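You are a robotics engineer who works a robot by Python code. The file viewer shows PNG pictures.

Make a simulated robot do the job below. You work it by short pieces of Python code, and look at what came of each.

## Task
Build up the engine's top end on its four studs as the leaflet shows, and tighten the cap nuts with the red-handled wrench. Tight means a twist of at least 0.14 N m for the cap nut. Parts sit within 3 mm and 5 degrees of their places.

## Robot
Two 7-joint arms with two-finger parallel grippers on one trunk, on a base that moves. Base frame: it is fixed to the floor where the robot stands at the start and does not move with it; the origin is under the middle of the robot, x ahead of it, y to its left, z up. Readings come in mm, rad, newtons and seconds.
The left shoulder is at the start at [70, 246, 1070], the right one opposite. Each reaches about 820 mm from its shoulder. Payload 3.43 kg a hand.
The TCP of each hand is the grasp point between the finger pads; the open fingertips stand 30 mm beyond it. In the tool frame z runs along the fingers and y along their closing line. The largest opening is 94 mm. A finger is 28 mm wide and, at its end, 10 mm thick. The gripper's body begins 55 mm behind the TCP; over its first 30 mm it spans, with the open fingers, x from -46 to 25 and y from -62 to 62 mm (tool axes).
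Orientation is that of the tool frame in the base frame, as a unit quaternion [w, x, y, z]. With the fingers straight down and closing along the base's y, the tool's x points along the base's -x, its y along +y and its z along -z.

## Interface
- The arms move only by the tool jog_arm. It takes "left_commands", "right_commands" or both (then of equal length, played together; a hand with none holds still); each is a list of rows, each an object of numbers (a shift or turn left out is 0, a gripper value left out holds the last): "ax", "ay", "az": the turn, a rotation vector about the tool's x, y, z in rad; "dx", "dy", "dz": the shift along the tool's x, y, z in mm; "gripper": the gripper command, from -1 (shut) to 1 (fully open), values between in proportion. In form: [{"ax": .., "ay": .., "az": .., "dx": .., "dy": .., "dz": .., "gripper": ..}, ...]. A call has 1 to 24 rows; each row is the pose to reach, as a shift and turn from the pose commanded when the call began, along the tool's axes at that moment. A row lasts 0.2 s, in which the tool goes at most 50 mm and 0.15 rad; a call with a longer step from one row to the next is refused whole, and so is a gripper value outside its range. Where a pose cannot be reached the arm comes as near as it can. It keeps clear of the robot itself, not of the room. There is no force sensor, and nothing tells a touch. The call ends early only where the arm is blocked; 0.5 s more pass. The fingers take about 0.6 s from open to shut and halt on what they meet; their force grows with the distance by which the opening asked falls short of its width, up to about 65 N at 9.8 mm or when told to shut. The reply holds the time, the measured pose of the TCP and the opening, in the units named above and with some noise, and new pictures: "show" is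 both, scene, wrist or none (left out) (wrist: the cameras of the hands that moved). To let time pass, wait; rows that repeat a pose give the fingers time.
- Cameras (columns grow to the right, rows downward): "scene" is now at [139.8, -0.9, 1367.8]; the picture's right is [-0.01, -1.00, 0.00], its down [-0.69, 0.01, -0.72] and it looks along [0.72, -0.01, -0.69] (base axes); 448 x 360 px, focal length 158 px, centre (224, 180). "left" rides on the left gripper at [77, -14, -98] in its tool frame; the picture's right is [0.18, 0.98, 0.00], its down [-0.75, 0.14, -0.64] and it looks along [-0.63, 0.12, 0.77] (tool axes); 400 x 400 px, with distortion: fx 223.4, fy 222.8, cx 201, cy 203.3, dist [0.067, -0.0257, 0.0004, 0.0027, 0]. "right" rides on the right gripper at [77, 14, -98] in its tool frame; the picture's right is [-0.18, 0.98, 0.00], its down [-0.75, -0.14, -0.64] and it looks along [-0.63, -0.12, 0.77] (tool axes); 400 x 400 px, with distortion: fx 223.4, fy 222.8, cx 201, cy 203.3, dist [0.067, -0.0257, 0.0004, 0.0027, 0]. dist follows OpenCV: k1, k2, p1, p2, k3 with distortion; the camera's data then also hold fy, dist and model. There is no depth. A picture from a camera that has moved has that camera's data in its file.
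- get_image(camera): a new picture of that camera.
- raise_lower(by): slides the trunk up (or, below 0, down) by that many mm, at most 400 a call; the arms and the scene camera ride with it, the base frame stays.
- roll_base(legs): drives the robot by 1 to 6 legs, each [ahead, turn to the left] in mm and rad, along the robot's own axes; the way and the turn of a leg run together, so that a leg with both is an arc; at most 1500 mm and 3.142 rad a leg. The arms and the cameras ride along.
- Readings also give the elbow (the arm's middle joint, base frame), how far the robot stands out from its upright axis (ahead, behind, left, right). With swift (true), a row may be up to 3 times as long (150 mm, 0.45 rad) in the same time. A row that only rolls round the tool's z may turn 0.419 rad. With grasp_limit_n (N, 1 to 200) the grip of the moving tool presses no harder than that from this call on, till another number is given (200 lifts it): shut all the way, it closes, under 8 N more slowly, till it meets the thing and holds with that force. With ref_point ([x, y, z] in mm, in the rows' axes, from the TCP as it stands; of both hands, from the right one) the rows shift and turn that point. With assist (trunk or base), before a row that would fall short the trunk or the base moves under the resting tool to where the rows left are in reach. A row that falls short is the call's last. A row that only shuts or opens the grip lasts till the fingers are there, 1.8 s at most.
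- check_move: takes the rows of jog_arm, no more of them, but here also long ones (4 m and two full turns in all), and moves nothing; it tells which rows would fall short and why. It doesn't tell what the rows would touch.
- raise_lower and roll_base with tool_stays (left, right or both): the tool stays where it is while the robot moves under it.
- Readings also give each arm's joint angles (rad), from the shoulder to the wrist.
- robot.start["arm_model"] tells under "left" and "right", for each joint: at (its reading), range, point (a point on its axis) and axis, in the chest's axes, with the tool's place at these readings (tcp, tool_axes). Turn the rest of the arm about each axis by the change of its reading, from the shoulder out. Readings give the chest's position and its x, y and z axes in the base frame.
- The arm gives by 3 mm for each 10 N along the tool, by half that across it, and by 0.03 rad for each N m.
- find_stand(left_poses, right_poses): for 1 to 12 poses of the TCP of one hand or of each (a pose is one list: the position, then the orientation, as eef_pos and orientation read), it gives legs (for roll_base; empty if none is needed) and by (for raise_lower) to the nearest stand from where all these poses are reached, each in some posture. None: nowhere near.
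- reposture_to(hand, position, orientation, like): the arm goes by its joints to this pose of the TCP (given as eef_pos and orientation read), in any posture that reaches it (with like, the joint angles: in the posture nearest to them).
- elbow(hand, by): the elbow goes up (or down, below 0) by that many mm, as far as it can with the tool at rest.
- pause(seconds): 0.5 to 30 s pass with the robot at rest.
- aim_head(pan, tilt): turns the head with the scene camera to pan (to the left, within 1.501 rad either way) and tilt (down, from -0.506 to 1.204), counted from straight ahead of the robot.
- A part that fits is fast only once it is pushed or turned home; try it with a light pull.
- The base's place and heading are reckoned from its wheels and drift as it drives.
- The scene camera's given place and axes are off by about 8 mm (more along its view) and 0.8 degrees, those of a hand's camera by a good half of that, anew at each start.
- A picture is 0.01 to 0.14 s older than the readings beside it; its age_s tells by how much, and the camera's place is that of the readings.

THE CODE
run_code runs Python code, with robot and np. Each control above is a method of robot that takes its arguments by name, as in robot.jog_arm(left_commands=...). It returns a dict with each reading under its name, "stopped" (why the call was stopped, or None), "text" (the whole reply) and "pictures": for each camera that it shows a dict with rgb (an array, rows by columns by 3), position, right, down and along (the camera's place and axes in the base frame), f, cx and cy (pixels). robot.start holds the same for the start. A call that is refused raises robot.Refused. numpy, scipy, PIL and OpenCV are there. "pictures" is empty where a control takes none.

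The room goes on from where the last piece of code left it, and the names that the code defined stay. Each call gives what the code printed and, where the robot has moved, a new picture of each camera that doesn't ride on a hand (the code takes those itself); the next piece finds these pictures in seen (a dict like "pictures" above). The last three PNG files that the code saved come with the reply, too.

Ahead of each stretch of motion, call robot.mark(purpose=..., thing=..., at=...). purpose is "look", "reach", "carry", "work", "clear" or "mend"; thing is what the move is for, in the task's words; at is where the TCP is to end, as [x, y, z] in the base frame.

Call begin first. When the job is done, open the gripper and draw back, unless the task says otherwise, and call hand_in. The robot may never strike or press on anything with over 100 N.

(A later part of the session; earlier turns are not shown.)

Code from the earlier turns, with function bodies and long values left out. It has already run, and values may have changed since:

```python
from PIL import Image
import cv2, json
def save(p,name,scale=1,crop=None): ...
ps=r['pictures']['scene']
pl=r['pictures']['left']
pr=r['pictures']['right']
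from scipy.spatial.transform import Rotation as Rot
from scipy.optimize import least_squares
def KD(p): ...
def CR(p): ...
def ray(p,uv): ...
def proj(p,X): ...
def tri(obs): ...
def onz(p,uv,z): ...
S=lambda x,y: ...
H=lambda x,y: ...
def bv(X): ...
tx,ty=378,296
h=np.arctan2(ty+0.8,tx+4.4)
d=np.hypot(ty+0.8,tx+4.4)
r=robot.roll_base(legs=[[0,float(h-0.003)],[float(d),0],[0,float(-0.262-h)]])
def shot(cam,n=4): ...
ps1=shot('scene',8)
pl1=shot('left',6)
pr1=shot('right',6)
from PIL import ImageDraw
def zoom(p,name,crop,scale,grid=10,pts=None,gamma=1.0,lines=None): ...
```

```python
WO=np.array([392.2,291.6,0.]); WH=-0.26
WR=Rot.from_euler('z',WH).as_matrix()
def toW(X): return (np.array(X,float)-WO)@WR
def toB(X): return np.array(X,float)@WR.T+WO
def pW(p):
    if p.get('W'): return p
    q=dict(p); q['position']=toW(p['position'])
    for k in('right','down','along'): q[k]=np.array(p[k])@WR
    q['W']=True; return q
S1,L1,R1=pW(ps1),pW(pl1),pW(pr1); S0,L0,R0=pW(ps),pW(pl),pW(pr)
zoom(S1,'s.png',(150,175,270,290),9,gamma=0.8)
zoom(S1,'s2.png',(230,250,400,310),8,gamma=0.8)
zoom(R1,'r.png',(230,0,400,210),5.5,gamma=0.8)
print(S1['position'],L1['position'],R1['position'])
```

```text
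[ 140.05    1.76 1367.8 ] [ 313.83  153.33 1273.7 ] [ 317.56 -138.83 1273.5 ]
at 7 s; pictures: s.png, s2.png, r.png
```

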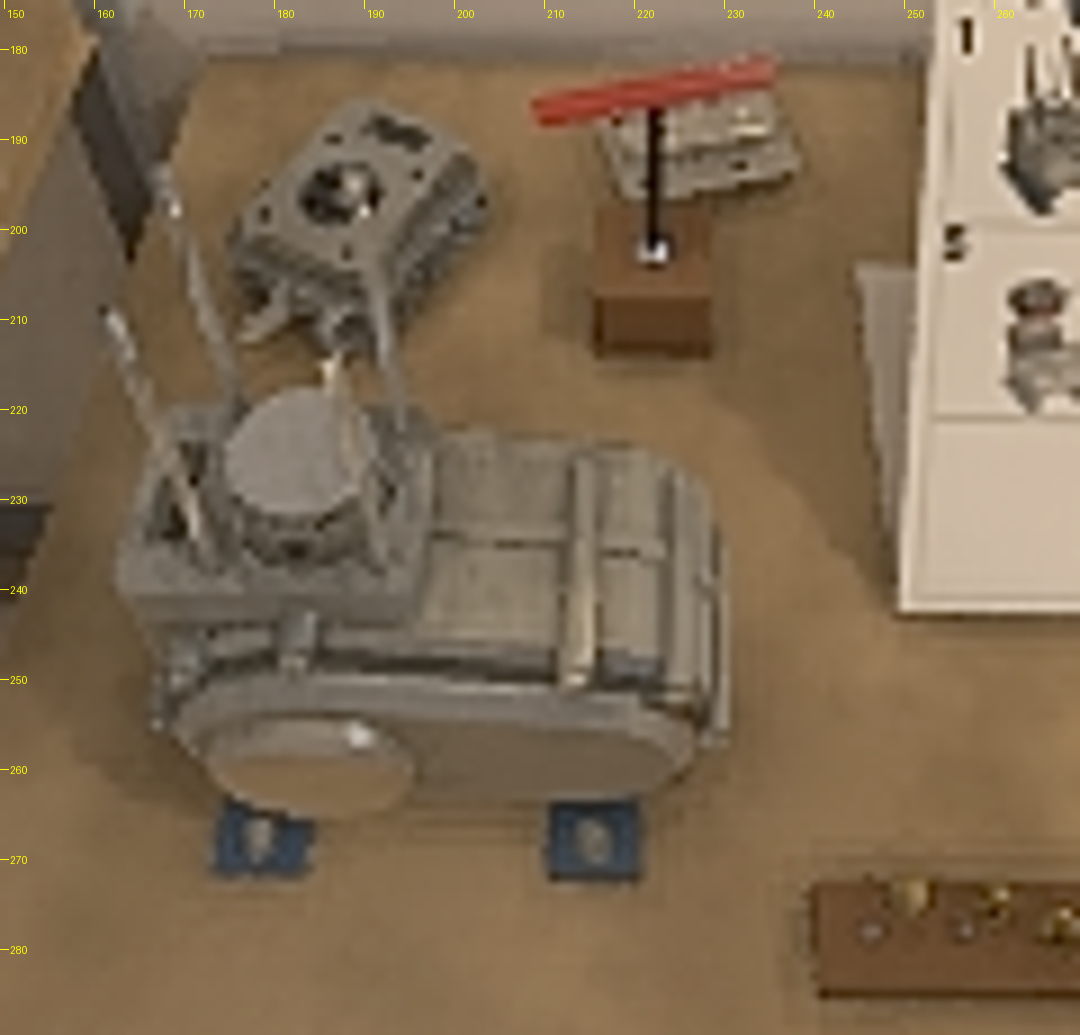

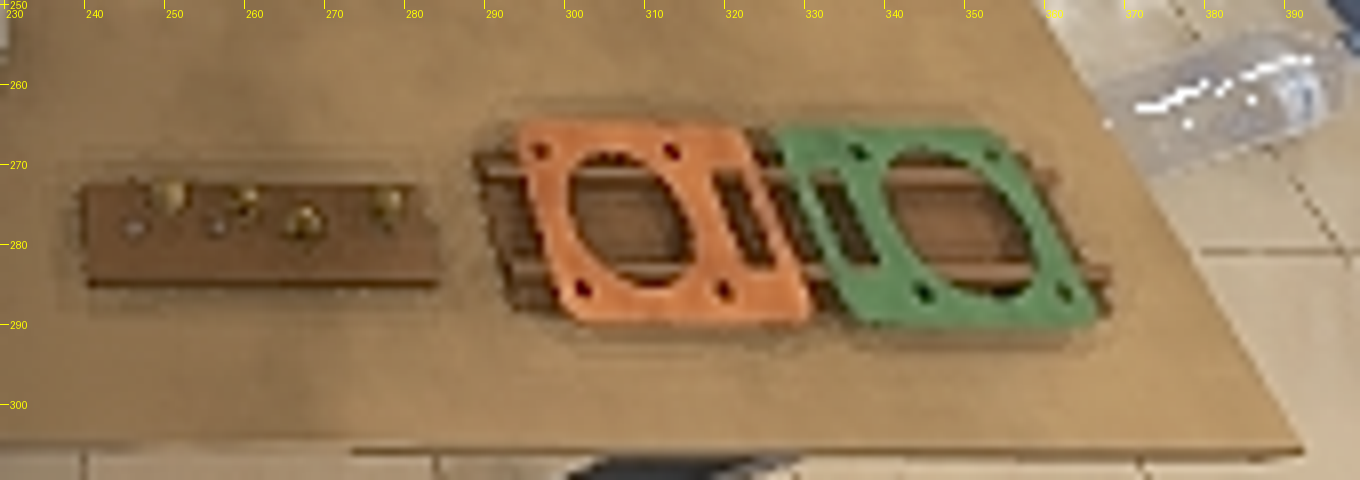

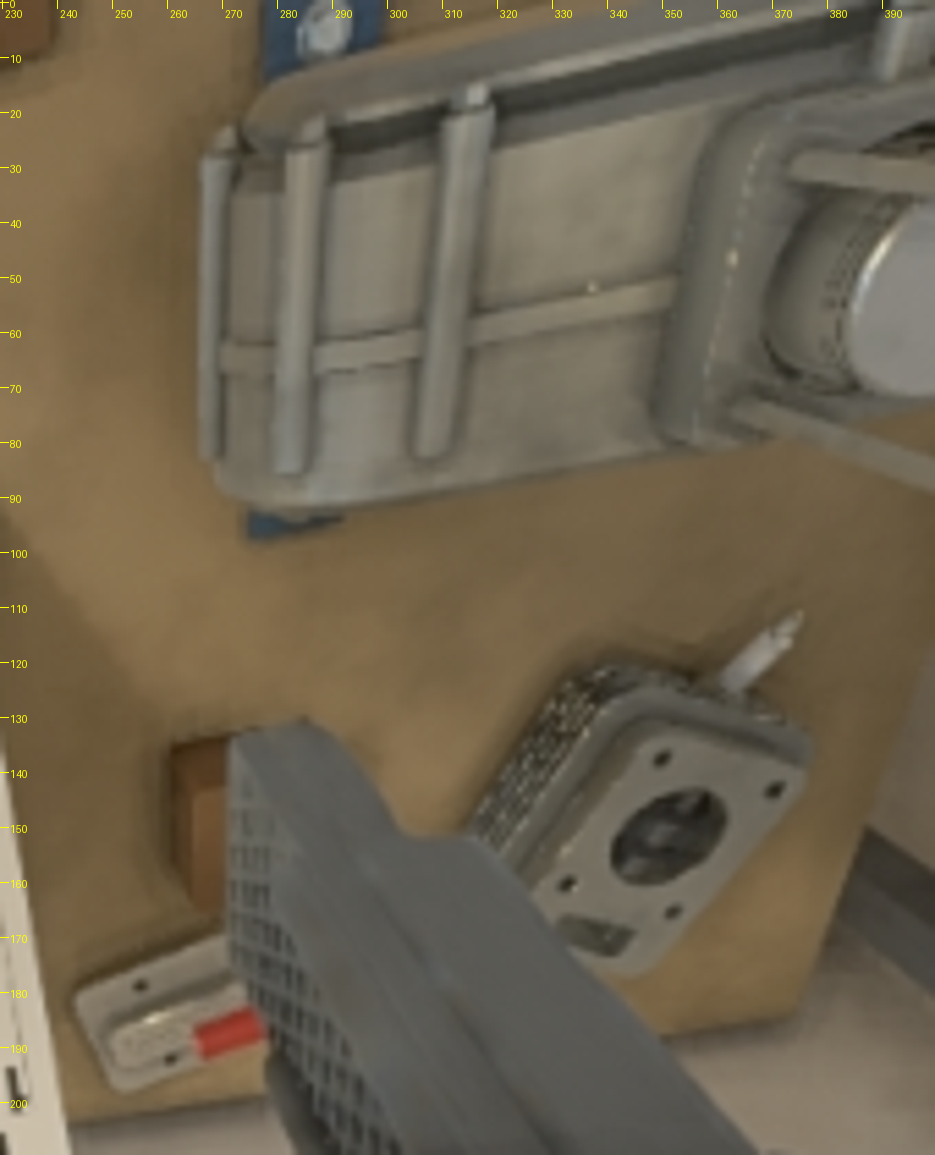

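```python
PIC={'S1':(S1,'scene'),'L1':(L1,'left'),'R1':(R1,'right')}
OBS=[]
def add(pic,crop,scale,d,sig=0.5):
    for k,(x,y) in d.items(): OBS.append((pic,k,np.array([x/scale+crop[0]-.5,y/scale+crop[1]-.5]),sig))
add('S1',(150,175),9,{'h_a':(347,252),'h_b':(265,215),'h_c':(333,141),'h_d':(418,175),'footR':(594,843),'footL':(260,840),'tFL':(112,315),'tBL':(160,172),'tFR':(330,366),'pist':(300,451),'leafBL':(897,612),'standBL':(856,268),'benchBL':(205,57),'blkFRb':(712,357),'blkFRt':(712,297),'cov_a':(738,165),'hR':(775,70),'plug':(245,338)},0.6)
add('S1',(230,250),8,{'o1':(541,152),'o2':(672,152),'o3':(724,290),'o4':(583,290),'g1':(859,153),'g2':(993,155),'g3':(1065,292),'g4':(925,292),'n1':(172,195),'n2':(243,199),'n3':(305,221),'n4':(388,201)},0.5)
add('L1',(60,0),7,{'footR':(412,103),'footL':(922,228),'tFL':(820,738),'tFR':(405,652),'tBL':(783,1065),'pist':(703,661)},0.6)
add('L1',(0,120),6,{'h_a':(1047,262),'h_b':(1151,328),'h_c':(1075,416),'h_d':(973,357),'standBL':(433,175),'benchBL':(1255,555),'blkFRb':(620,79),'blkFRt':(589,127),'plug':(1180,180)},0.5)
add('R1',(0,0),5,{'o1':(664,230),'o2':(519,264),'o3':(448,85),'o4':(604,44),'g1':(321,309),'g2':(185,342),'g3':(92,178),'g4':(235,139),'n1':(1095,47),'n2':(1001,64),'n3':(931,45),'n4':(833,104),'leafBL':(1108,415)},0.5)
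add('R1',(230,0),5.5,{'h_a':(661,759),'h_b':(774,790),'h_c':(673,912),'h_d':(567,884),'footR':(321,32),'benchBL':(795,1013),'blkFRb':(171,745),'blkFRt':(190,795),'cov_a':(140,986),'plug':(800,615)},0.5)
add('L1',(0,0),2,{'leafBL':(107,121)},1.0)
CAL={'scene':np.zeros(6),'left':np.zeros(6),'right':np.zeros(6)}
def corr(p,c):
    q=dict(p); R=CR(p); 
    U,_,Vt=np.linalg.svd(R); R=U@Vt
    q['position']=np.array(p['position'])+R@c[:3]
    R2=R@Rot.from_rotvec(c[3:]).as_matrix()
    q['right'],q['down'],q['along']=R2.T
    return q
PT={}
def BA(extra=None,verbose=True):
    from collections import Counter
    cnt=Counter(o[1] for o in OBS); names=[k for k in cnt if cnt[k]>1]
    X0=[tri([(corr(PIC[o[0]][0],CAL[PIC[o[0]][1]]),o[2]) for o in OBS if o[1]==k])[0] for k in names]
    idx={k:i for i,k in enumerate(names)}; cams=['scene','left','right']; pics=list(PIC)
    byp={k:[o for o in OBS if o[0]==k and o[1] in idx] for k in pics}
    def unpack(x): return {c:x[6*i:6*i+6] for i,c in enumerate(cams)}, x[18:18+6*len(pics)].reshape(-1,6), x[18+6*len(pics):].reshape(-1,3)
    def f(x,show=False):
        C,E,X=unpack(x); res=[]
        for c in cams:
            s=1 if c=='scene' else .55
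            res+=list(C[c][:3]/(5*s))+list(C[c][3:]/(0.009*s))
        for i,k in enumerate(pics):
            res+=list(E[i][:3]/0.4)+list(E[i][3:]/0.0015)
            if not byp[k]: continue
            q=corr(PIC[k][0],C[PIC[k][1]]+E[i])
            e=proj(q,X[[idx[o[1]] for o in byp[k]]])-np.array([o[2] for o in byp[k]])
            if show: print(k,'rms',np.sqrt((e**2).mean()).round(2),[(o[1],ee.round(1)) for o,ee in zip(byp[k],e) if np.abs(ee).max()>2*o[3]])
            res+=list((e/np.array([o[3] for o in byp[k]])[:,None]).ravel())
        if extra: res+=list(extra({k:X[i] for k,i in idx.items()}))
        return np.array(res)
    x0=np.concatenate([CAL[c] for c in cams]+[np.zeros(6*len(pics))]+X0)
    s=least_squares(f,x0,loss='soft_l1',f_scale=2,x_scale='jac')
    C,E,X=unpack(s.x); f(s.x,verbose)
    for c in cams: CAL[c]=C[c].copy()
    for k,i in idx.items(): PT[k]=X[i].copy()
    if verbose:
        for c in cams: print(c,C[c][:3],np.degrees(C[c][3:]))
    return s
def flat(P):
    r=[]
    for grp in (['o1','o2','o3','o4','g1','g2','g3','g4'],['h_a','h_b','h_c','h_d'],['footR','footL'],['tFL','tFR','tBL'],['benchBL','blkFRb','standBL']):
        z=np.array([P[k][2] for k in grp]); r+=list((z-z.mean())/1.0)
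    return r
BA(flat)
for k,v in PT.items(): print(k,v)
```

```text
S1 rms 0.6 [('tFR', array([-0. , -4.3]))]
L1 rms 0.22 []
R1 rms 0.14 []
scene [ 8.3  -0.65 16.07] [ 0.13  0.17 -1.17]
left [ 3.27 -1.74 -1.45] [0.03 0.16 0.17]
right [-0.27  1.7  -0.77] [-0.02 -0.2   0.18]
h_a [592.35 143.09 792.1 ]
h_b [615.6  189.56 792.16]
h_c [667.66 163.72 792.16]
h_d [644.16 116.99 792.21]
footR [342.52  11.93 738.24]
footL [342.39 144.23 738.33]
tFL [ 388.05  144.66 1021.76]
tBL [ 442.87  144.6  1021.71]
tFR [ 387.52   83.67 1021.06]
pist [410.05 113.89 915.11]
leafBL [ 437.83 -118.13  738.8 ]
standBL [ 631.11 -118.34  737.94]
benchBL [782.86 270.95 737.94]
blkFRb [572.07 -37.4  737.96]
blkFRt [576.64 -37.15 777.3 ]
cov_a [697.51 -55.76 742.17]
plug [552.74 190.82 775.15]
o1 [ 342.49 -277.57  743.54]
o2 [ 342.49 -336.86  743.56]
o3 [ 289.41 -336.8   743.64]
o4 [ 289.32 -277.6   743.61]
g1 [ 342.32 -420.67  743.6 ]
g2 [ 342.71 -480.73  743.52]
g3 [ 289.58 -479.93  743.63]
g4 [ 289.13 -420.77  743.65]
n1 [ 322.52 -108.99  749.3 ]
n2 [ 320.73 -141.41  747.56]
n3 [ 311.2  -164.31  753.87]
n4 [ 319.59 -202.21  751.42]
at 7 s; pictures: none, as the robot has not moved
```

```python
def cp(k): return corr(PIC[k][0],CAL[PIC[k][1]])
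def Z(crop,scale): return lambda x,y:(x/scale+crop[0]-.5,y/scale+crop[1]-.5)
def rect(p,z,xr,yr,res=0.25,name=None,gamma=0.8,grid=10,pts=None):
    # top view: up = +x, left = +y
    xs=np.arange(xr[1],xr[0],-res); ys=np.arange(yr[1],yr[0],-res)
    XX,YY=np.meshgrid(xs,ys,indexing='ij')
    uv=proj(p,np.c_[XX.ravel(),YY.ravel(),np.full(XX.size,z)]).reshape(XX.shape+(2,)).astype(np.float32)
    a=cv2.remap(p['rgb'],uv[...,0],uv[...,1],cv2.INTER_CUBIC)
    im=Image.fromarray(((a/255.)**gamma*255).astype(np.uint8)); d=ImageDraw.Draw(im)
    for x in range(int(np.ceil(xr[0]/grid))*grid,int(xr[1]),grid):
        v=(xr[1]-x)/res; d.line([(0,v),(8,v)],fill=(255,255,0)); d.text((10,v-5),str(x),fill=(255,255,0))
    for y in range(int(np.ceil(yr[0]/grid))*grid,int(yr[1]),grid):
        u=(yr[1]-y)/res; d.line([(u,0),(u,8)],fill=(255,255,0)); d.text((u-8,9),str(y),fill=(255,255,0))
    if pts is not None:
        for q in pts:
            u=(yr[1]-q[1])/res; v=(xr[1]-q[0])/res; d.line([(u-4,v),(u+4,v)],fill=(255,0,0)); d.line([(u,v-4),(u,v+4)],fill=(255,0,0))
    if name: im.save(name)
    return a
rect(cp('R1'),743.6,(250,380),(-530,-230),0.25,'a.png')
zl=Z((60,0),7); zs=Z((150,175),9); zr=Z((230,0),5.5)
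print('stud base FR',tri([(cp('L1'),zl(588,478)),(cp('R1'),zr(795,165)),(cp('S1'),zs(380,563))]))
print('stud base BR',tri([(cp('L1'),zl(588,730)),(cp('R1'),zr(738,408)),(cp('S1'),zs(402,428))]))
print('stud base FL',tri([(cp('L1'),zl(862,532)),(cp('S1'),zs(212,563))]))
zs2=Z((245,162),9)
print('leaf TL',tri([(cp('S1'),zs2(85,55)),(cp('R1'),H(488,436))]))
print('leaf TR',tri([(cp('S1'),zs2(1155,72)),(cp('R1'),H(33,501))]))
print('leaf BR',tri([(cp('S1'),zs2(995,733)),(cp('R1'),H(80,240))]))
print('handle R',tri([(cp('S1'),zs(775,70)),(cp('R1'),zr(198,1040))]))
z2=Z((0,120),6)
for z in (800,810,820): print('barrel holes',z,onz(cp('L1'),z2(103,355),z),onz(cp('L1'),z2(147,458),z))
print('barrel foot',onz(cp('L1'),z2(275,410),738),onz(cp('L1'),z2(205,240),738),onz(cp('L1'),z2(90,226),738))
print('bench back',onz(cp('L1'),z2(300,433),738),onz(cp('R1'),zr(80,1122),738))
print('bench front',onz(cp('S1'),Z((230,250),8)(1303,451),738),onz(cp('S1'),(132.5,304),738))
rect(cp('L1'),880,(350,480),(50,210),0.2,'b.png')
rect(cp('L1'),792,(530,720),(70,230),0.25,'c.png')
```

```text
stud base FR (array([385.65,  85.01, 885.34]), [array([ 0.5, -1.4]), array([0.2, 1.2]), array([ 0.4, -0.1])])
stud base BR (array([437.64,  85.22, 885.77]), [array([ 0.1, -0.2]), array([0.2, 0.3]), array([0.1, 0.1])])
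stud base FL (array([385.44, 143.18, 885.6 ]), [array([ 0.5, -0.6]), array([ 0.3, -0.3])])
leaf TL (array([ 587.21, -118.14, 1002.5 ]), [array([0., 0.]), array([0., 0.])])
leaf TR (array([ 597.76, -556.58,  992.95]), [array([-0.1,  0. ]), array([-0.1,  0.1])])
leaf BR (array([ 434.46, -537.46,  749.39]), [array([-0.1, -0. ]), array([-0.2, -0. ])])
handle R (array([609.72, -61.13, 905.81]), [array([0. , 0.1]), array([0.1, 0.2])])
barrel holes 800 [ 704.53 -231.31  800.  ] [ 758.93 -230.46  800.  ]
barrel holes 810 [ 696.23 -223.13  810.  ] [ 749.47 -222.3   810.  ]
barrel holes 820 [ 687.92 -214.95  820.  ] [ 740.02 -214.13  820.  ]
barrel foot [ 775.08 -213.77  738.  ] [ 683.09 -220.05  738.  ] [ 685.14 -265.62  738.  ]
bench back [ 787.62 -205.58  738.  ] [787.44 -91.69 738.  ]
bench front [ 238.23 -544.89  738.  ] [239.69 264.95 738.  ]
at 7 s; pictures: a.png, b.png, c.png
```

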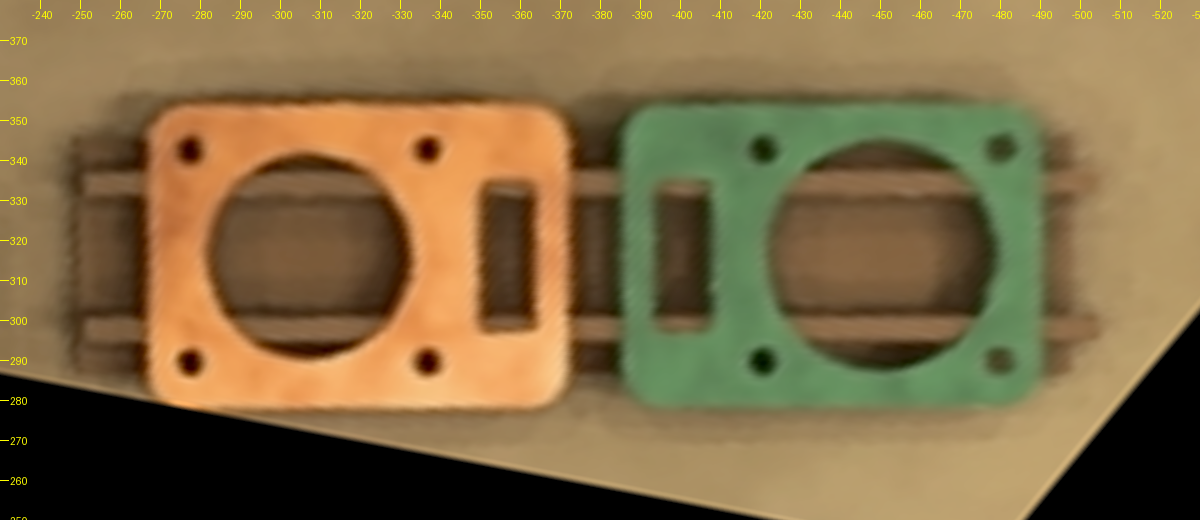

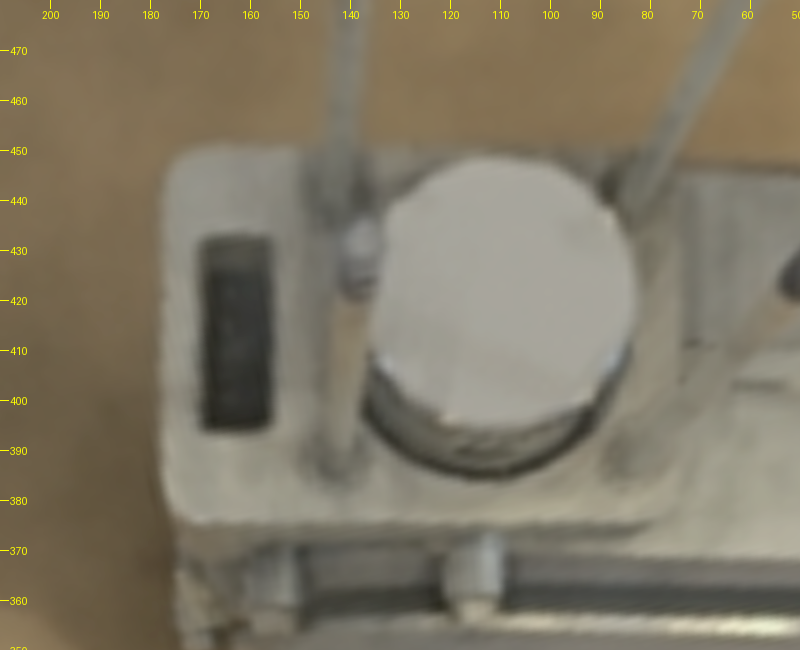

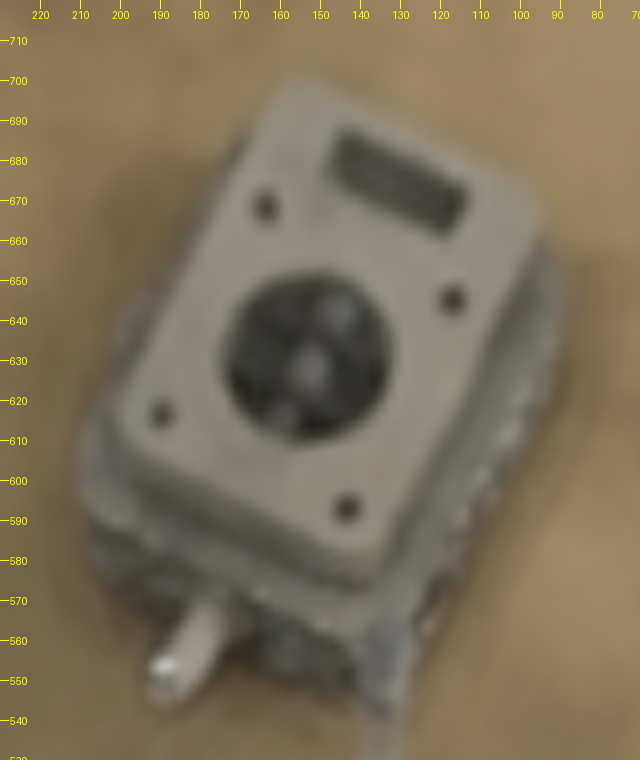

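```python
AM=robot.start['arm_model']
def FK(hand,q):
    m=AM[hand]; R=np.eye(3); t=np.zeros(3); P=[]
    for i in range(7):
        p=np.array(m['point'][i]); a=np.array(m['axis'][i]); a=a/np.linalg.norm(a)
        P.append(R@p+t)
        Ri=Rot.from_rotvec(a*(q[i]-m['at'][i])).as_matrix()
        t=R@(p-Ri@p)+t; R=R@Ri
    return R@np.array(m['tcp'])+t, R@np.array(m['tool_axes']).T, np.array(P)
def Rtool(yaw,tilt=0):
    # yaw: direction (deg, W) of the tool's x; tilt: fingers lean toward that direction (camera on top)
    a=np.radians(yaw); t=np.radians(tilt); h=np.array([np.cos(a),np.sin(a),0]); zz=np.array([0,0,1.])
    z=h*np.sin(t)-zz*np.cos(t); x=h*np.cos(t)+zz*np.sin(t)
    return np.array([x,np.cross(z,x),z]).T
def IK(hand,p,R,chest,q0,elb=None,w=0.02):
    lo,hi=np.array(AM[hand]['range']).T
    def f(q):
        t,Rq,P=FK(hand,q)
        r=list(t+chest-p)+list(300*Rot.from_matrix(Rq@R.T).as_rotvec())+list(w*10*(q-q0))
        if elb is not None: r.append(0.02*(P[3][2]+chest[2]-elb))
        return r
    s=least_squares(f,np.clip(q0,lo+1e-3,hi-1e-3),bounds=(lo,hi))
    t,Rq,P=FK(hand,s.x)
    return s.x,np.linalg.norm(s.fun[:6]),P+chest
def q2R(q): return Rot.from_quat([q[1],q[2],q[3],q[0]]).as_matrix()
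def R2q(R): q=Rot.from_matrix(R).as_quat(); return [float(q[3]),float(q[0]),float(q[1]),float(q[2])]
ST={}
def upd(r):
    for k in r:
        if k not in('pictures',): ST[k]=r[k]
    return r
def pose(hand,r=None):
    r=r or ST
    return toW(r[hand+'_eef_pos']), WR.T@q2R(r[hand+'_orientation'])
rr=[robot.get_image(camera='right') for i in range(8)]
print(rr[0].keys())
if 'right_eef_pos' in rr[0]:
    print(np.array([x['right_eef_pos'] for x in rr])); print(np.array([x['right_orientation'] for x in rr]).round(4).tolist())
upd(r)
qR=np.array(ST['right_joint angles']); qL=np.array(ST['left_joint angles'])
for fw in (0,90):
  for cz in (1070,1200):
    ch=np.array([fw,0,cz]); print('--- fwd',fw,'chest',cz)
    for nm,h,p,R in [('green','right',(316,-480,778),Rtool(90,45)),('green top','right',(411,75,1050),Rtool(90,45)),('green deck','right',(411,75,905),Rtool(90,45)),
        ('barrel','right',(714,-250,830),Rtool(90)),('barrel-','right',(714,-250,830),Rtool(-90)),('barrel top','right',(411,114,1130),Rtool(-90)),('barrel top+','right',(411,114,1130),Rtool(90)),
        ('orange','right',(316,-305,780),Rtool(-90)),('nut','right',(320,-110,780),Rtool(0)),('cover','left',(720,-25,765),Rtool(90)),('coverR','right',(720,-25,765),Rtool(90)),('head','left',(630,153,805),Rtool(-27))]:
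        q,e,P=IK(h,np.array(p,float),R,ch,qR if h=='right' else qL)
        print(nm,round(e,1),q,'elbow',P[3].round())
```

```text
dict_keys(['stopped', 'text', 'taken', 'pictures'])
--- fwd 0 chest 1070
green 0.0 [ 2.13  1.95  0.76  1.64  1.53  1.84 -2.48] elbow [   6. -523. 1005.]
green top 0.0 [ 2.53  0.38  0.92  1.93  2.86  0.66 -1.1 ] elbow [ 244. -332. 1287.]
green deck 0.0 [ 2.23  0.32  0.83  1.99  2.86  0.31 -1.16] elbow [ 305. -317. 1227.]
barrel 16.2 [ 1.54  0.1   1.07  0.19  1.54  1.71 -2.02] elbow [ 360. -248. 1047.]
barrel- 16.2 [ 1.59 -0.02 -0.22  0.19  0.72 -1.65 -1.1 ] elbow [ 360. -248. 1047.]
barrel top 192.8 [ 2.32  0.16  1.51  1.9   1.57  1.4  -3.  ] elbow [ 284. -262. 1266.]
barrel top+ 0.0 [ 2.53 -0.16  1.14  1.16  2.04  1.91 -1.1 ] elbow [ 242. -175. 1294.]
orange 0.0 [ 2.55 -0.05 -0.23  2.44  1.   -0.24 -2.61] elbow [ 256. -240. 1294.]
nut 0.0 [ 2.64 -0.37  0.41  2.34  0.54 -0.26 -3.  ] elbow [ 221. -131. 1290.]
cover 204.9 [ 1.94 -0.24  0.37  1.33  1.57  0.3  -3.  ] elbow [ 340.  168. 1145.]
coverR 59.0 [ 1.46 -0.25  0.83  0.19  1.83  1.47 -1.6 ] elbow [ 341. -154. 1020.]
head 0.0 [ 1.74  0.3   0.98  1.03  1.6   1.43 -0.29] elbow [ 352.  309. 1101.]
--- fwd 0 chest 1200
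green 0.0 [ 2.69  2.    0.05  1.33  1.52  1.68 -2.61] elbow [  44. -510. 1080.]
green top 0.0 [ 2.27  0.33  0.84  2.    2.86  0.34 -1.15] elbow [ 298. -319. 1365.]
green deck 0.0 [ 1.23  0.55  1.47  1.87  1.27  0.74 -0.55] elbow [ 315. -374. 1109.]
barrel 35.8 [ 1.36  0.08  0.88  0.19  1.84  1.39 -1.9 ] elbow [ 350. -248. 1120.]
barrel- 35.9 [ 1.39 -0.03 -0.38  0.19  0.78 -1.36 -1.23] elbow [ 350. -248. 1120.]
barrel top 143.6 [ 2.3   0.05  1.26  1.95  1.57  1.16 -3.  ] elbow [ 293. -234. 1386.]
barrel top+ 0.0 [ 2.34 -0.1   1.14  1.43  1.98  1.54 -0.79] elbow [ 284. -189. 1389.]
orange 0.0 [ 2.07  0.49 -0.01  2.19  0.85  0.32 -3.  ] elbow [ 309. -382. 1297.]
nut 3.1 [ 2.09 -0.4   0.25  2.1   0.3   0.07 -3.  ] elbow [ 313. -126. 1306.]
cover 196.4 [ 1.65 -0.29  0.25  1.09  1.57  0.24 -3.  ] elbow [ 346.  156. 1194.]
coverR 88.5 [ 1.26 -0.23  0.92  0.19  1.75  1.2  -1.49] elbow [ 328. -158. 1098.]
head 0.0 [ 1.44  0.18  0.98  0.74  1.61  1.26 -0.32] elbow [ 355.  272. 1145.]
--- fwd 90 chest 1070
green 0.0 [ 1.93  2.24  0.98  1.83  1.37  1.97 -2.6 ] elbow [  16. -489.  999.]
green top 0.0 [ 2.68  0.45  0.98  2.22  2.86  0.5  -0.87] elbow [ 296. -350. 1306.]
green deck 0.0 [ 1.3   0.63  1.69  2.29  1.04  1.05 -0.2 ] elbow [ 403. -394. 1007.]
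barrel 0.0 [ 1.83  0.53  0.95  1.15  1.57  1.46 -1.52] elbow [ 417. -373. 1119.]
barrel- 0.0 [ 2.09 -0.13 -0.2   1.15  0.6  -1.13 -1.42] elbow [ 425. -214. 1187.]
barrel top 151.8 [ 2.24  0.12  1.72  1.96  1.57  1.62 -3.  ] elbow [ 386. -252. 1253.]
barrel top+ 0.0 [ 2.82 -0.11  1.11  1.46  2.37  1.73 -0.97] elbow [ 263. -187. 1336.]
orange 50.9 [ 2.48  0.06 -0.31  2.51  1.24 -0.19 -3.  ] elbow [ 360. -272. 1280.]
nut 17.3 [ 2.38  0.05  0.65  2.51 -1.38 -0.54 -1.01] elbow [ 377. -242. 1264.]
cover 162.3 [ 2.03 -0.21  0.46  1.53  1.57  0.38 -3.  ] elbow [ 423.  173. 1170.]
coverR 0.0 [ 1.55 -0.09  1.01  0.61  1.6   1.48 -1.36] elbow [ 445. -194. 1049.]
head 0.0 [1.77 0.58 1.1  1.57 1.34 1.44 0.03] elbow [ 414.  384. 1108.]
--- fwd 90 chest 1200
green 0.0 [ 2.7   1.41 -0.76  1.53  2.61  1.17 -3.  ] elbow [ 190. -536. 1213.]
green top 0.0 [ 1.37  0.63  1.68  2.29  1.1   1.04 -0.18] elbow [ 407. -394. 1154.]
green deck 0.0 [ 0.87  0.62  1.69  2.15  0.76  0.98 -0.39] elbow [ 355. -391. 1039.]
barrel 0.0 [ 1.54  0.44  0.97  0.95  1.59  1.25 -1.49] elbow [ 432. -347. 1174.]
barrel- 0.0 [ 1.75 -0.12 -0.23  0.95  0.59 -0.98 -1.47] elbow [ 449. -219. 1224.]
barrel top 103.1 [ 2.23  0.05  1.44  2.03  1.57  1.35 -3.  ] elbow [ 392. -231. 1375.]
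barrel top+ 0.0 [ 2.69 -0.16  1.07  1.71  2.42  1.29 -0.71] elbow [ 294. -174. 1448.]
orange 0.0 [ 2.06  0.81 -0.07  2.4   0.39  0.65 -3.  ] elbow [ 348. -458. 1267.]
nut 12.5 [ 2.05 -0.4   0.34  2.31  0.2   0.37 -3.  ] elbow [ 406. -124. 1297.]
cover 148.9 [ 1.72 -0.3   0.32  1.27  1.57  0.3  -3.  ] elbow [ 435.  153. 1214.]
coverR 20.1 [ 1.2  -0.25  1.13  0.19  1.47  1.32 -1.47] elbow [ 410. -147. 1089.]
head 0.0 [1.44 0.51 1.15 1.37 1.2  1.27 0.07] elbow [ 422.  364. 1154.]
at 7 s; pictures: none, as the robot has not moved
```

```python
print(rr[0]['text']); print(rr[0]['taken'])
np.set_printoptions(precision=4)
for x in rr:
    p=x['pictures']['right']; print(p['position'],p['right'],p['along'],p['age_s'])
np.set_printoptions(precision=2)
# nominal mounts
MOUNT={}
for h,sg in(('left',-1),('right',1)):
    al=np.array([-0.6311,-sg*0.1184,0.7666]); 
    p0,R0_=pose(h); P={'left':L1,'right':R1}[h]
    print(h,(P['position']-p0)@R0_); print((R0_.T@CR(P)).T.round(4).tolist())
    p0=np.array(robot.start[h+'_eef_pos']);R0_=q2R(robot.start[h+'_orientation']);P={'left':pl,'right':pr}[h]
    print(h,(P['position']-p0)@R0_); print((R0_.T@CR(P)).T.round(4).tolist())
zoom(R1,'a.png',(0,120,400,280),3.3,grid=20,gamma=0.6)
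zoom(L1,'b.png',(0,120,400,280),3.3,grid=20,gamma=0.6)
zoom(S1,'c.png',(260,70,390,185),8,grid=10,gamma=0.6)
```

```text
taken

[ 663.4   75.8 1273.5] [0.432  0.9019 0.0029] [ 0.5803 -0.2754 -0.7664] 0.032
[ 663.4   75.8 1273.5] [0.432  0.9019 0.0029] [ 0.5803 -0.2754 -0.7664] 0.032
[ 663.4   75.8 1273.5] [0.432  0.9019 0.0029] [ 0.5803 -0.2754 -0.7664] 0.032
[ 663.4   75.8 1273.5] [0.432  0.9019 0.0029] [ 0.5803 -0.2754 -0.7664] 0.032
[ 663.4   75.8 1273.5] [0.432  0.9019 0.0029] [ 0.5803 -0.2754 -0.7664] 0.032
[ 663.4   75.8 1273.5] [0.432  0.9019 0.0029] [ 0.5803 -0.2754 -0.7664] 0.032
[ 663.4   75.8 1273.5] [0.432  0.9019 0.0029] [ 0.5803 -0.2754 -0.7664] 0.032
[ 663.4   75.8 1273.5] [0.432  0.9019 0.0029] [ 0.5803 -0.2754 -0.7664] 0.032
left [ 78.33 -14.07 -98.03]
[[0.1837, 0.983, 0.0003], [-0.753, 0.141, -0.6427], [-0.6318, 0.1178, 0.7661]]
left [ 75.83 -14.75 -99.05]
[[0.1831, 0.9831, 0.0001], [-0.7549, 0.1407, -0.6406], [-0.6298, 0.1171, 0.7679]]
right [ 77.31  14.05 -97.95]
[[-0.185, 0.9828, -0.001], [-0.7527, -0.1423, -0.6429], [-0.6319, -0.1181, 0.766]]
right [ 76.7   13.21 -96.83]
[[-0.1862, 0.9825, -0.001], [-0.7549, -0.1438, -0.6398], [-0.6288, -0.1184, 0.7685]]
at 7 s; pictures: a.png, b.png, c.png
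```

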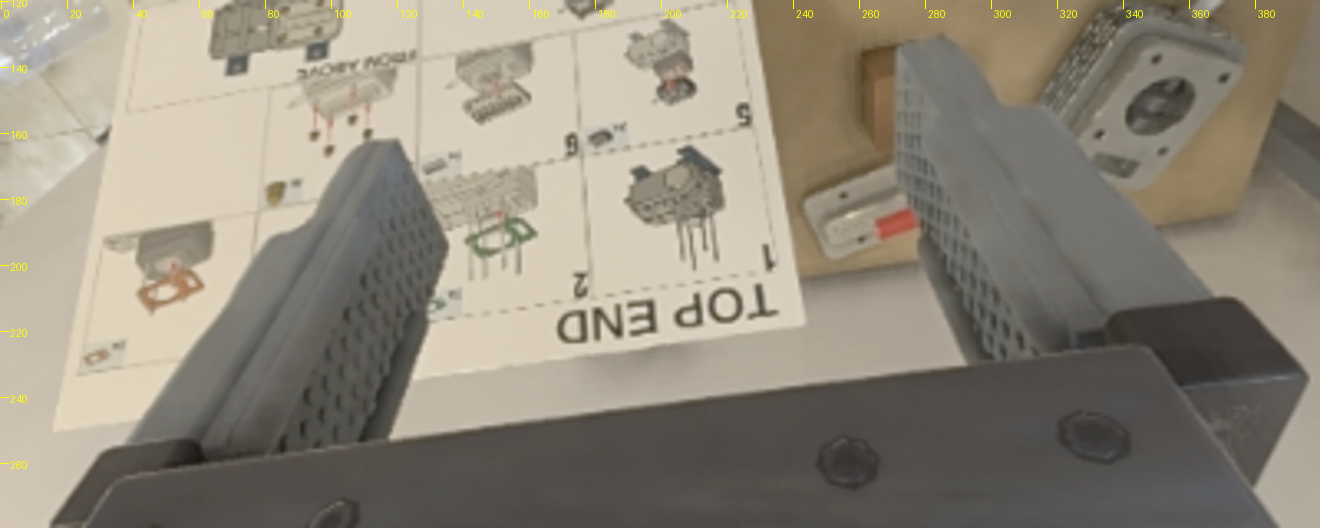

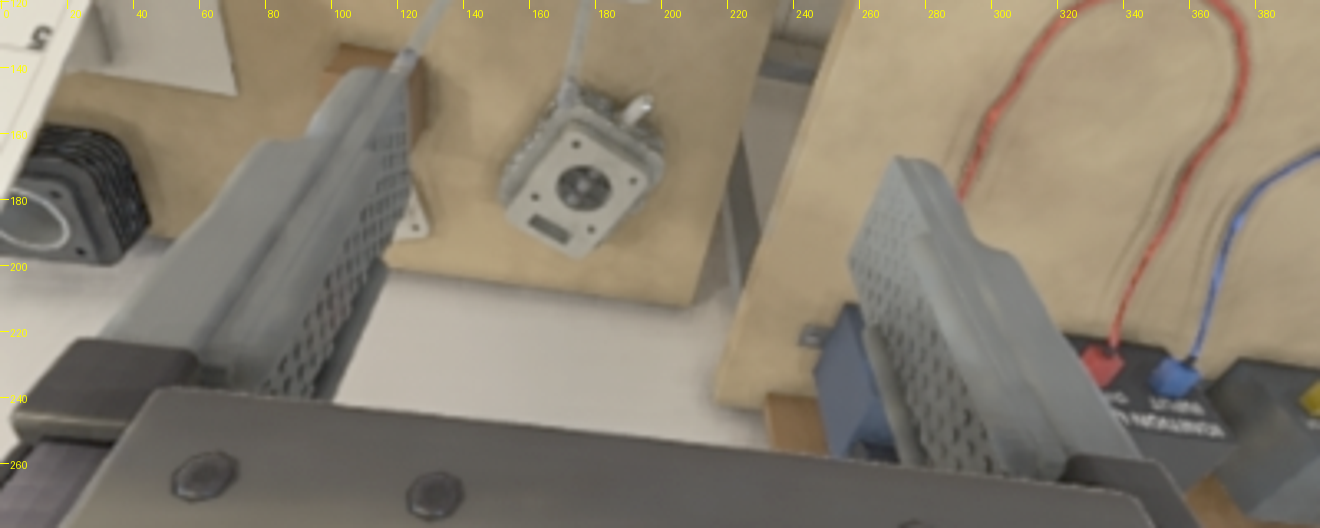

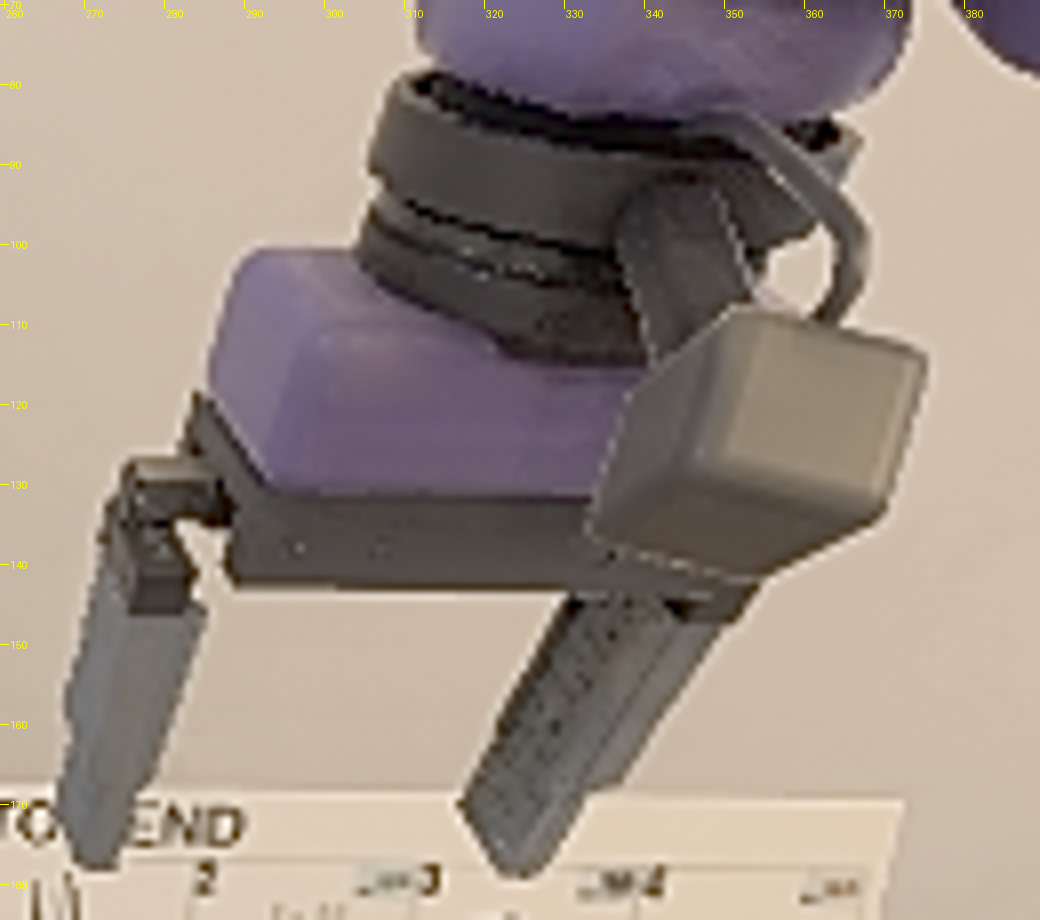

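```python
def mount(h):
    sg=1 if h=='right' else -1
    ph=np.radians(10.6)*sg; e=np.radians(40)
    al=np.array([-np.sin(e)*np.cos(ph),-np.sin(e)*np.sin(ph),np.cos(e)])
    ri=np.array([-np.sin(ph),np.cos(ph),0]); dn=np.cross(al,ri)
    return np.array([77.,14.3*sg,-98.]),np.array([ri,dn,al]).T
print(mount('right')[1].T.round(4).tolist())
def toolof(p,h):
    t,M=mount(h); U,_,Vt=np.linalg.svd(CR(p)); R=U@Vt@M.T
    return np.array(p['position'])-R@t,R
def intool(p,h,cal=True):
    t,M=mount(h); q=dict(p); q['position']=t; q['right'],q['down'],q['along']=M.T
    return corr(q,CAL[h]) if cal else q
def onplane(p,uv,n,c):
    o,d=ray(p,uv); n=np.array(n,float); return o+d*(c-o@n)/(d@n)
za=Z((0,120),3.3)
for cal in (False,True):
  T=intool(R1,'right',cal); print('right',[onplane(T,za(*u),(0,1,0),y) for u,y in[((398,142),-47),((448,243),-47),((897,45),47),((897,190),47)]])
  T=intool(L1,'left',cal); print('left',[onplane(T,za(*u),(0,1,0),y) for u,y in[((895,157),47),((848,258),47),((402,75),-47),((410,190),-47)]])
print(np.abs(rr[0]['pictures']['right']['rgb'].astype(int)-rr[1]['pictures']['right']['rgb']).mean())
from scipy.spatial.transform import Slerp
def torow(p0,R0,p,R,g=None):
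    d=R0.T@(np.array(p,float)-p0); a=Rot.from_matrix(R0.T@R).as_rotvec()
    row=dict(dx=float(d[0]),dy=float(d[1]),dz=float(d[2]),ax=float(a[0]),ay=float(a[1]),az=float(a[2]))
    if g is not None: row['gripper']=float(g)
    return row
def now(h):
    p=pW(robot.get_image(camera=h)['pictures'][h]); return toolof(p,h)
def chk(h,wps):
    p0,R0=now(h); rows=[torow(p0,R0,p,R) for p,R in wps]
    r=robot.check_move(**{h+'_commands':rows}); print(r['text']); return r
print(now('right'),pose('right'))
chk('right',[((330,-400,950),Rtool(120,20)),((316,-500,830),Rtool(90,45)),((316,-485,778),Rtool(90,45)),((316,-480,900),Rtool(90,45)),((400,-100,1070),Rtool(90,45)),((411,75,1050),Rtool(90,45)),((411,75,905),Rtool(90,45))])
```

```text
[[-0.184, 0.9829, 0.0], [-0.753, -0.1409, -0.6428], [-0.6318, -0.1182, 0.766]]
right [array([ 18.06, -47.  ,  23.29]), array([ -6.28, -47.  ,  23.83]), array([12.44, 47.  , 39.1 ]), array([-19.08,  47.  ,  36.4 ])]
left [array([ 7.32, 47.  , 35.56]), array([-20.36,  47.  ,  36.19]), array([ 16.82, -47.  ,  16.93]), array([ -6.98, -47.  ,  18.39])]
right [array([ 18.33, -47.  ,  20.02]), array([ -5.55, -47.  ,  20.32]), array([ 9.88, 47.  , 40.91]), array([-22.88,  47.  ,  38.76])]
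left [array([13.99, 47.  , 28.33]), array([-12.24,  47.  ,  28.98]), array([ 13.83, -47.  ,  28.61]), array([-12.32, -47.  ,  30.23])]
2.7278770833333335
(array([ 394.54, -152.96, 1175.46]), array([[-1.,  0., -0.],
       [ 0.,  1.,  0.],
       [ 0.,  0., -1.]])) (array([ 394.83, -152.73, 1175.5 ]), array([[-1.,  0., -0.],
       [ 0.,  1.,  0.],
       [ 0.,  0., -1.]]))
every row is in reach
at 7 s; pictures: scene
```

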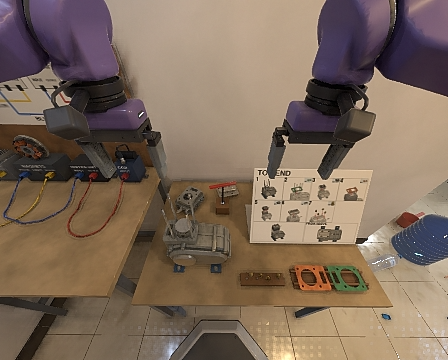

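```python
from scipy.interpolate import PchipInterpolator
def plan(p0,R0,wps,v=42,w=0.13,nmin=2,ease=True):
    # wps: (p,R[,g]); smooth path through them, eased at both ends
    P=[np.array(p0,float)]+[np.array(x[0],float) for x in wps]; Rs=[R0]+[x[1] for x in wps]
    seg=[max(np.linalg.norm(P[i+1]-P[i])/v,np.linalg.norm(Rot.from_matrix(Rs[i].T@Rs[i+1]).as_rotvec())/w,1e-3) for i in range(len(wps))]
    s=np.r_[0,np.cumsum(seg)]
    fp=PchipInterpolator(s,np.array(P)) if len(P)>2 else (lambda t:P[0]+np.outer(np.atleast_1d(t)/s[-1],P[1]-P[0]))
    fr=Slerp(s,Rot.from_matrix(np.array(Rs)))
    tt=np.linspace(0,s[-1],400); pp=np.array(fp(tt)); rr_=fr(tt)
    ds=np.maximum(np.linalg.norm(np.diff(pp,axis=0),axis=1)/v,(rr_[:-1].inv()*rr_[1:]).magnitude()/w)+1e-9
    L=np.r_[0,np.cumsum(ds)]
    n=max(nmin,int(np.ceil(L[-1]+(1.2 if ease and L[-1]>1 else 0))))
    wt=np.ones(n)
    if ease and n>=3: wt[0]=0.5; wt[-1]=0.35
    u=np.cumsum(wt)/wt.sum()*L[-1]; ts=np.clip(np.interp(u,L,tt),0,s[-1])
    out=[]
    for t in ts:
        i=min(np.searchsorted(s,t-1e-9)-1,len(wps)-1); i=max(i,0)
        out.append((np.array(fp(np.array([t])))[0],fr([t]).as_matrix()[0],wps[i][2] if len(wps[i])>2 else None))
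    return out
def G(w): return float(np.clip(w/47.-1,-1,1))
def rep(h,r,goal=None):
    p,R=now(h); s=f"{h} at {p.round(2)} width {r[h+'_width']} q {r[h+'_joint angles']} elbow {toW(r[h+'_elbow']).round()} chest z {r['chest position'][2]} stopped {r['stopped']}"
    if goal is not None: s+=f"\n  err {(p-goal[0]).round(2)} rot(deg) {np.degrees(Rot.from_matrix(R@goal[1].T).as_rotvec()).round(2)}"
    print(s)
CMD={}
def go(h,wps,v=42,w=0.13,mark=None,base=None,hold=0,nmin=2,**kw):
    p0,R0=base if base is not None else now(h)
    pts=plan(p0,R0,wps,v,w,nmin); pts+= [pts[-1]]*hold
    if mark: robot.mark(purpose=mark[0],thing=mark[1],at=[float(x) for x in toB(wps[-1][0]).round()])
    nch=-(-len(pts)//24); k=-(-len(pts)//nch)
    for i in range(0,len(pts),k):
        ch=pts[i:i+k]
        r=upd(robot.jog_arm(**{h+'_commands':[torow(p0,R0,*x) for x in ch]},**kw))
        p0,R0=ch[-1][0],ch[-1][1]
        if r['stopped'] or 'short' in r['text']: print(r['text']); break
    CMD[h]=(p0,R0)
    rep(h,r,(np.array(wps[-1][0],float),wps[-1][1])); return r
def snap(name,cam,n=4):
    p=pW(shot(cam,n)); PIC[name]=(p,cam); return p
go('right',[((375,-330,985),Rtool(172,-14))],mark=('reach','green gasket'))
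R2=snap('R2','right',6)
save(R2['rgb'][::-1,::-1],'r.png',3)
```

```text
right at [ 374.92 -331.02  986.25] width 94.1 q [2.724, 1.639, 0.806, 2.384, 0.869, 2.149, -2.986] elbow [  93. -534. 1063.] chest z 1067.7 stopped None
  err [-0.08 -1.02  1.25] rot(deg) [ 0.07 -0.14  0.24]
at 9 s; pictures: scene, r.png
```

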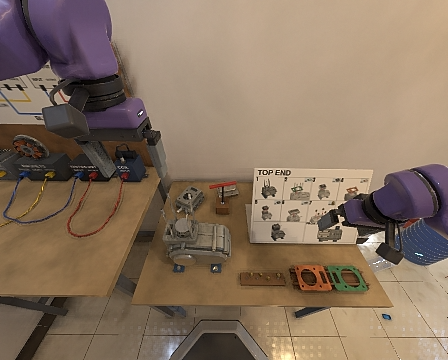

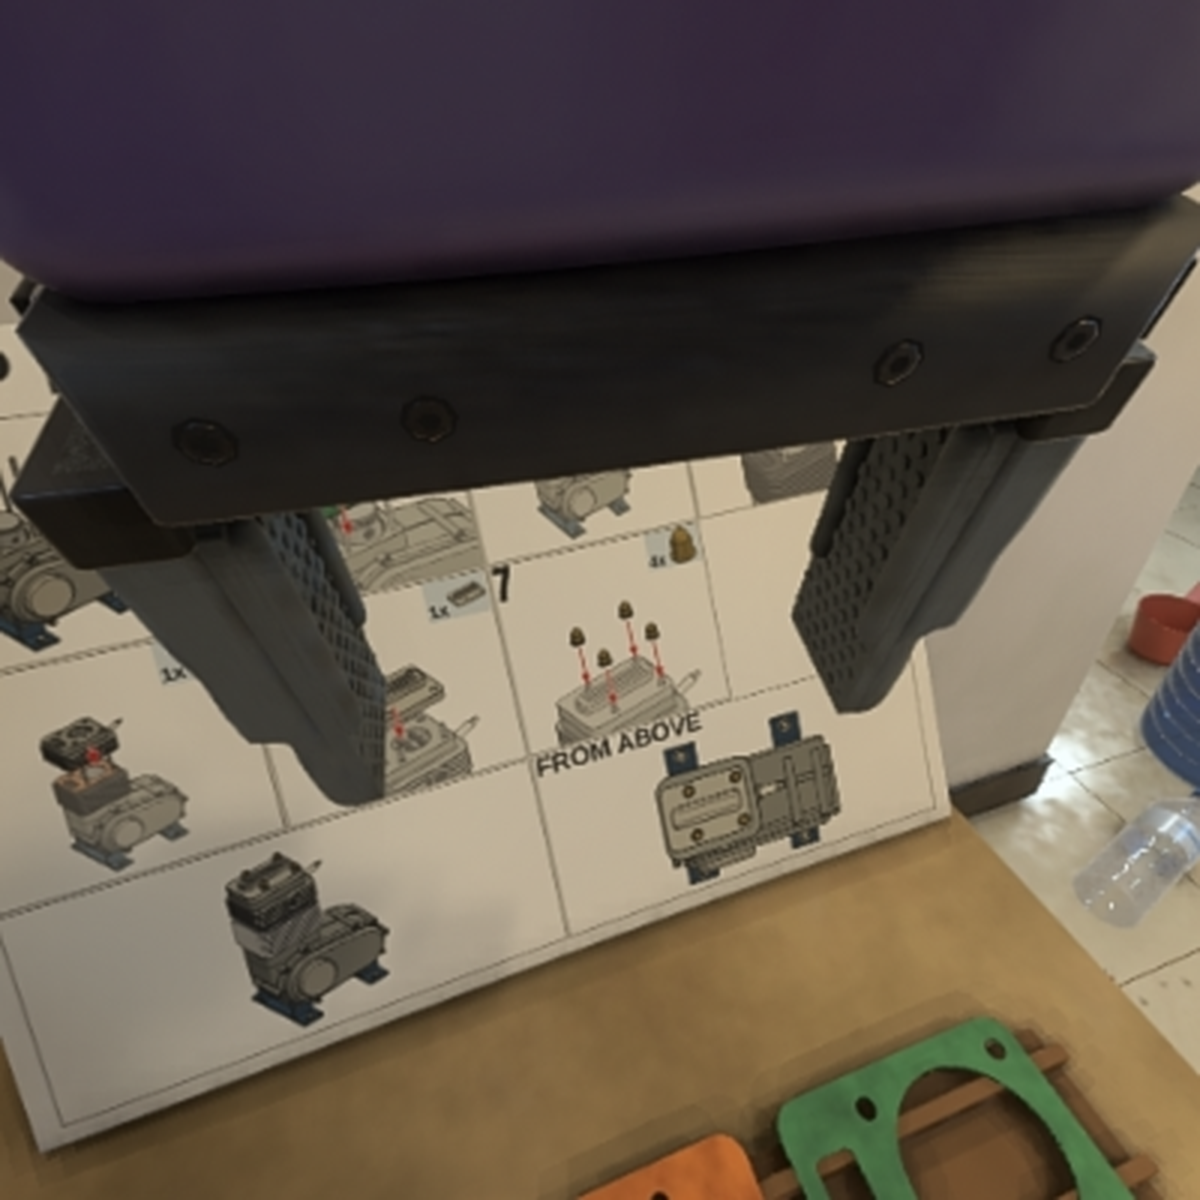

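```python
a=R2['rgb'][::-1,::-1]
im=Image.new('RGB',(1400,1000))
im.paste(Image.fromarray(a).crop((110,170,290,305)).resize((900,675),Image.BICUBIC),(0,0))
im.paste(Image.fromarray(a).crop((5,230,135,345)).resize((500,442),Image.BICUBIC),(900,0))
im.paste(Image.fromarray(a).crop((65,275,135,345)).resize((490,490),Image.BICUBIC),(900,460))
im.save('a.png')
zoom(R2,'b.png',(0,0,200,140),6)
zoom(R2,'c.png',(0,220,400,320),3.5,grid=20,gamma=0.5)
```

```text
at 9 s; pictures: a.png, b.png, c.png
```

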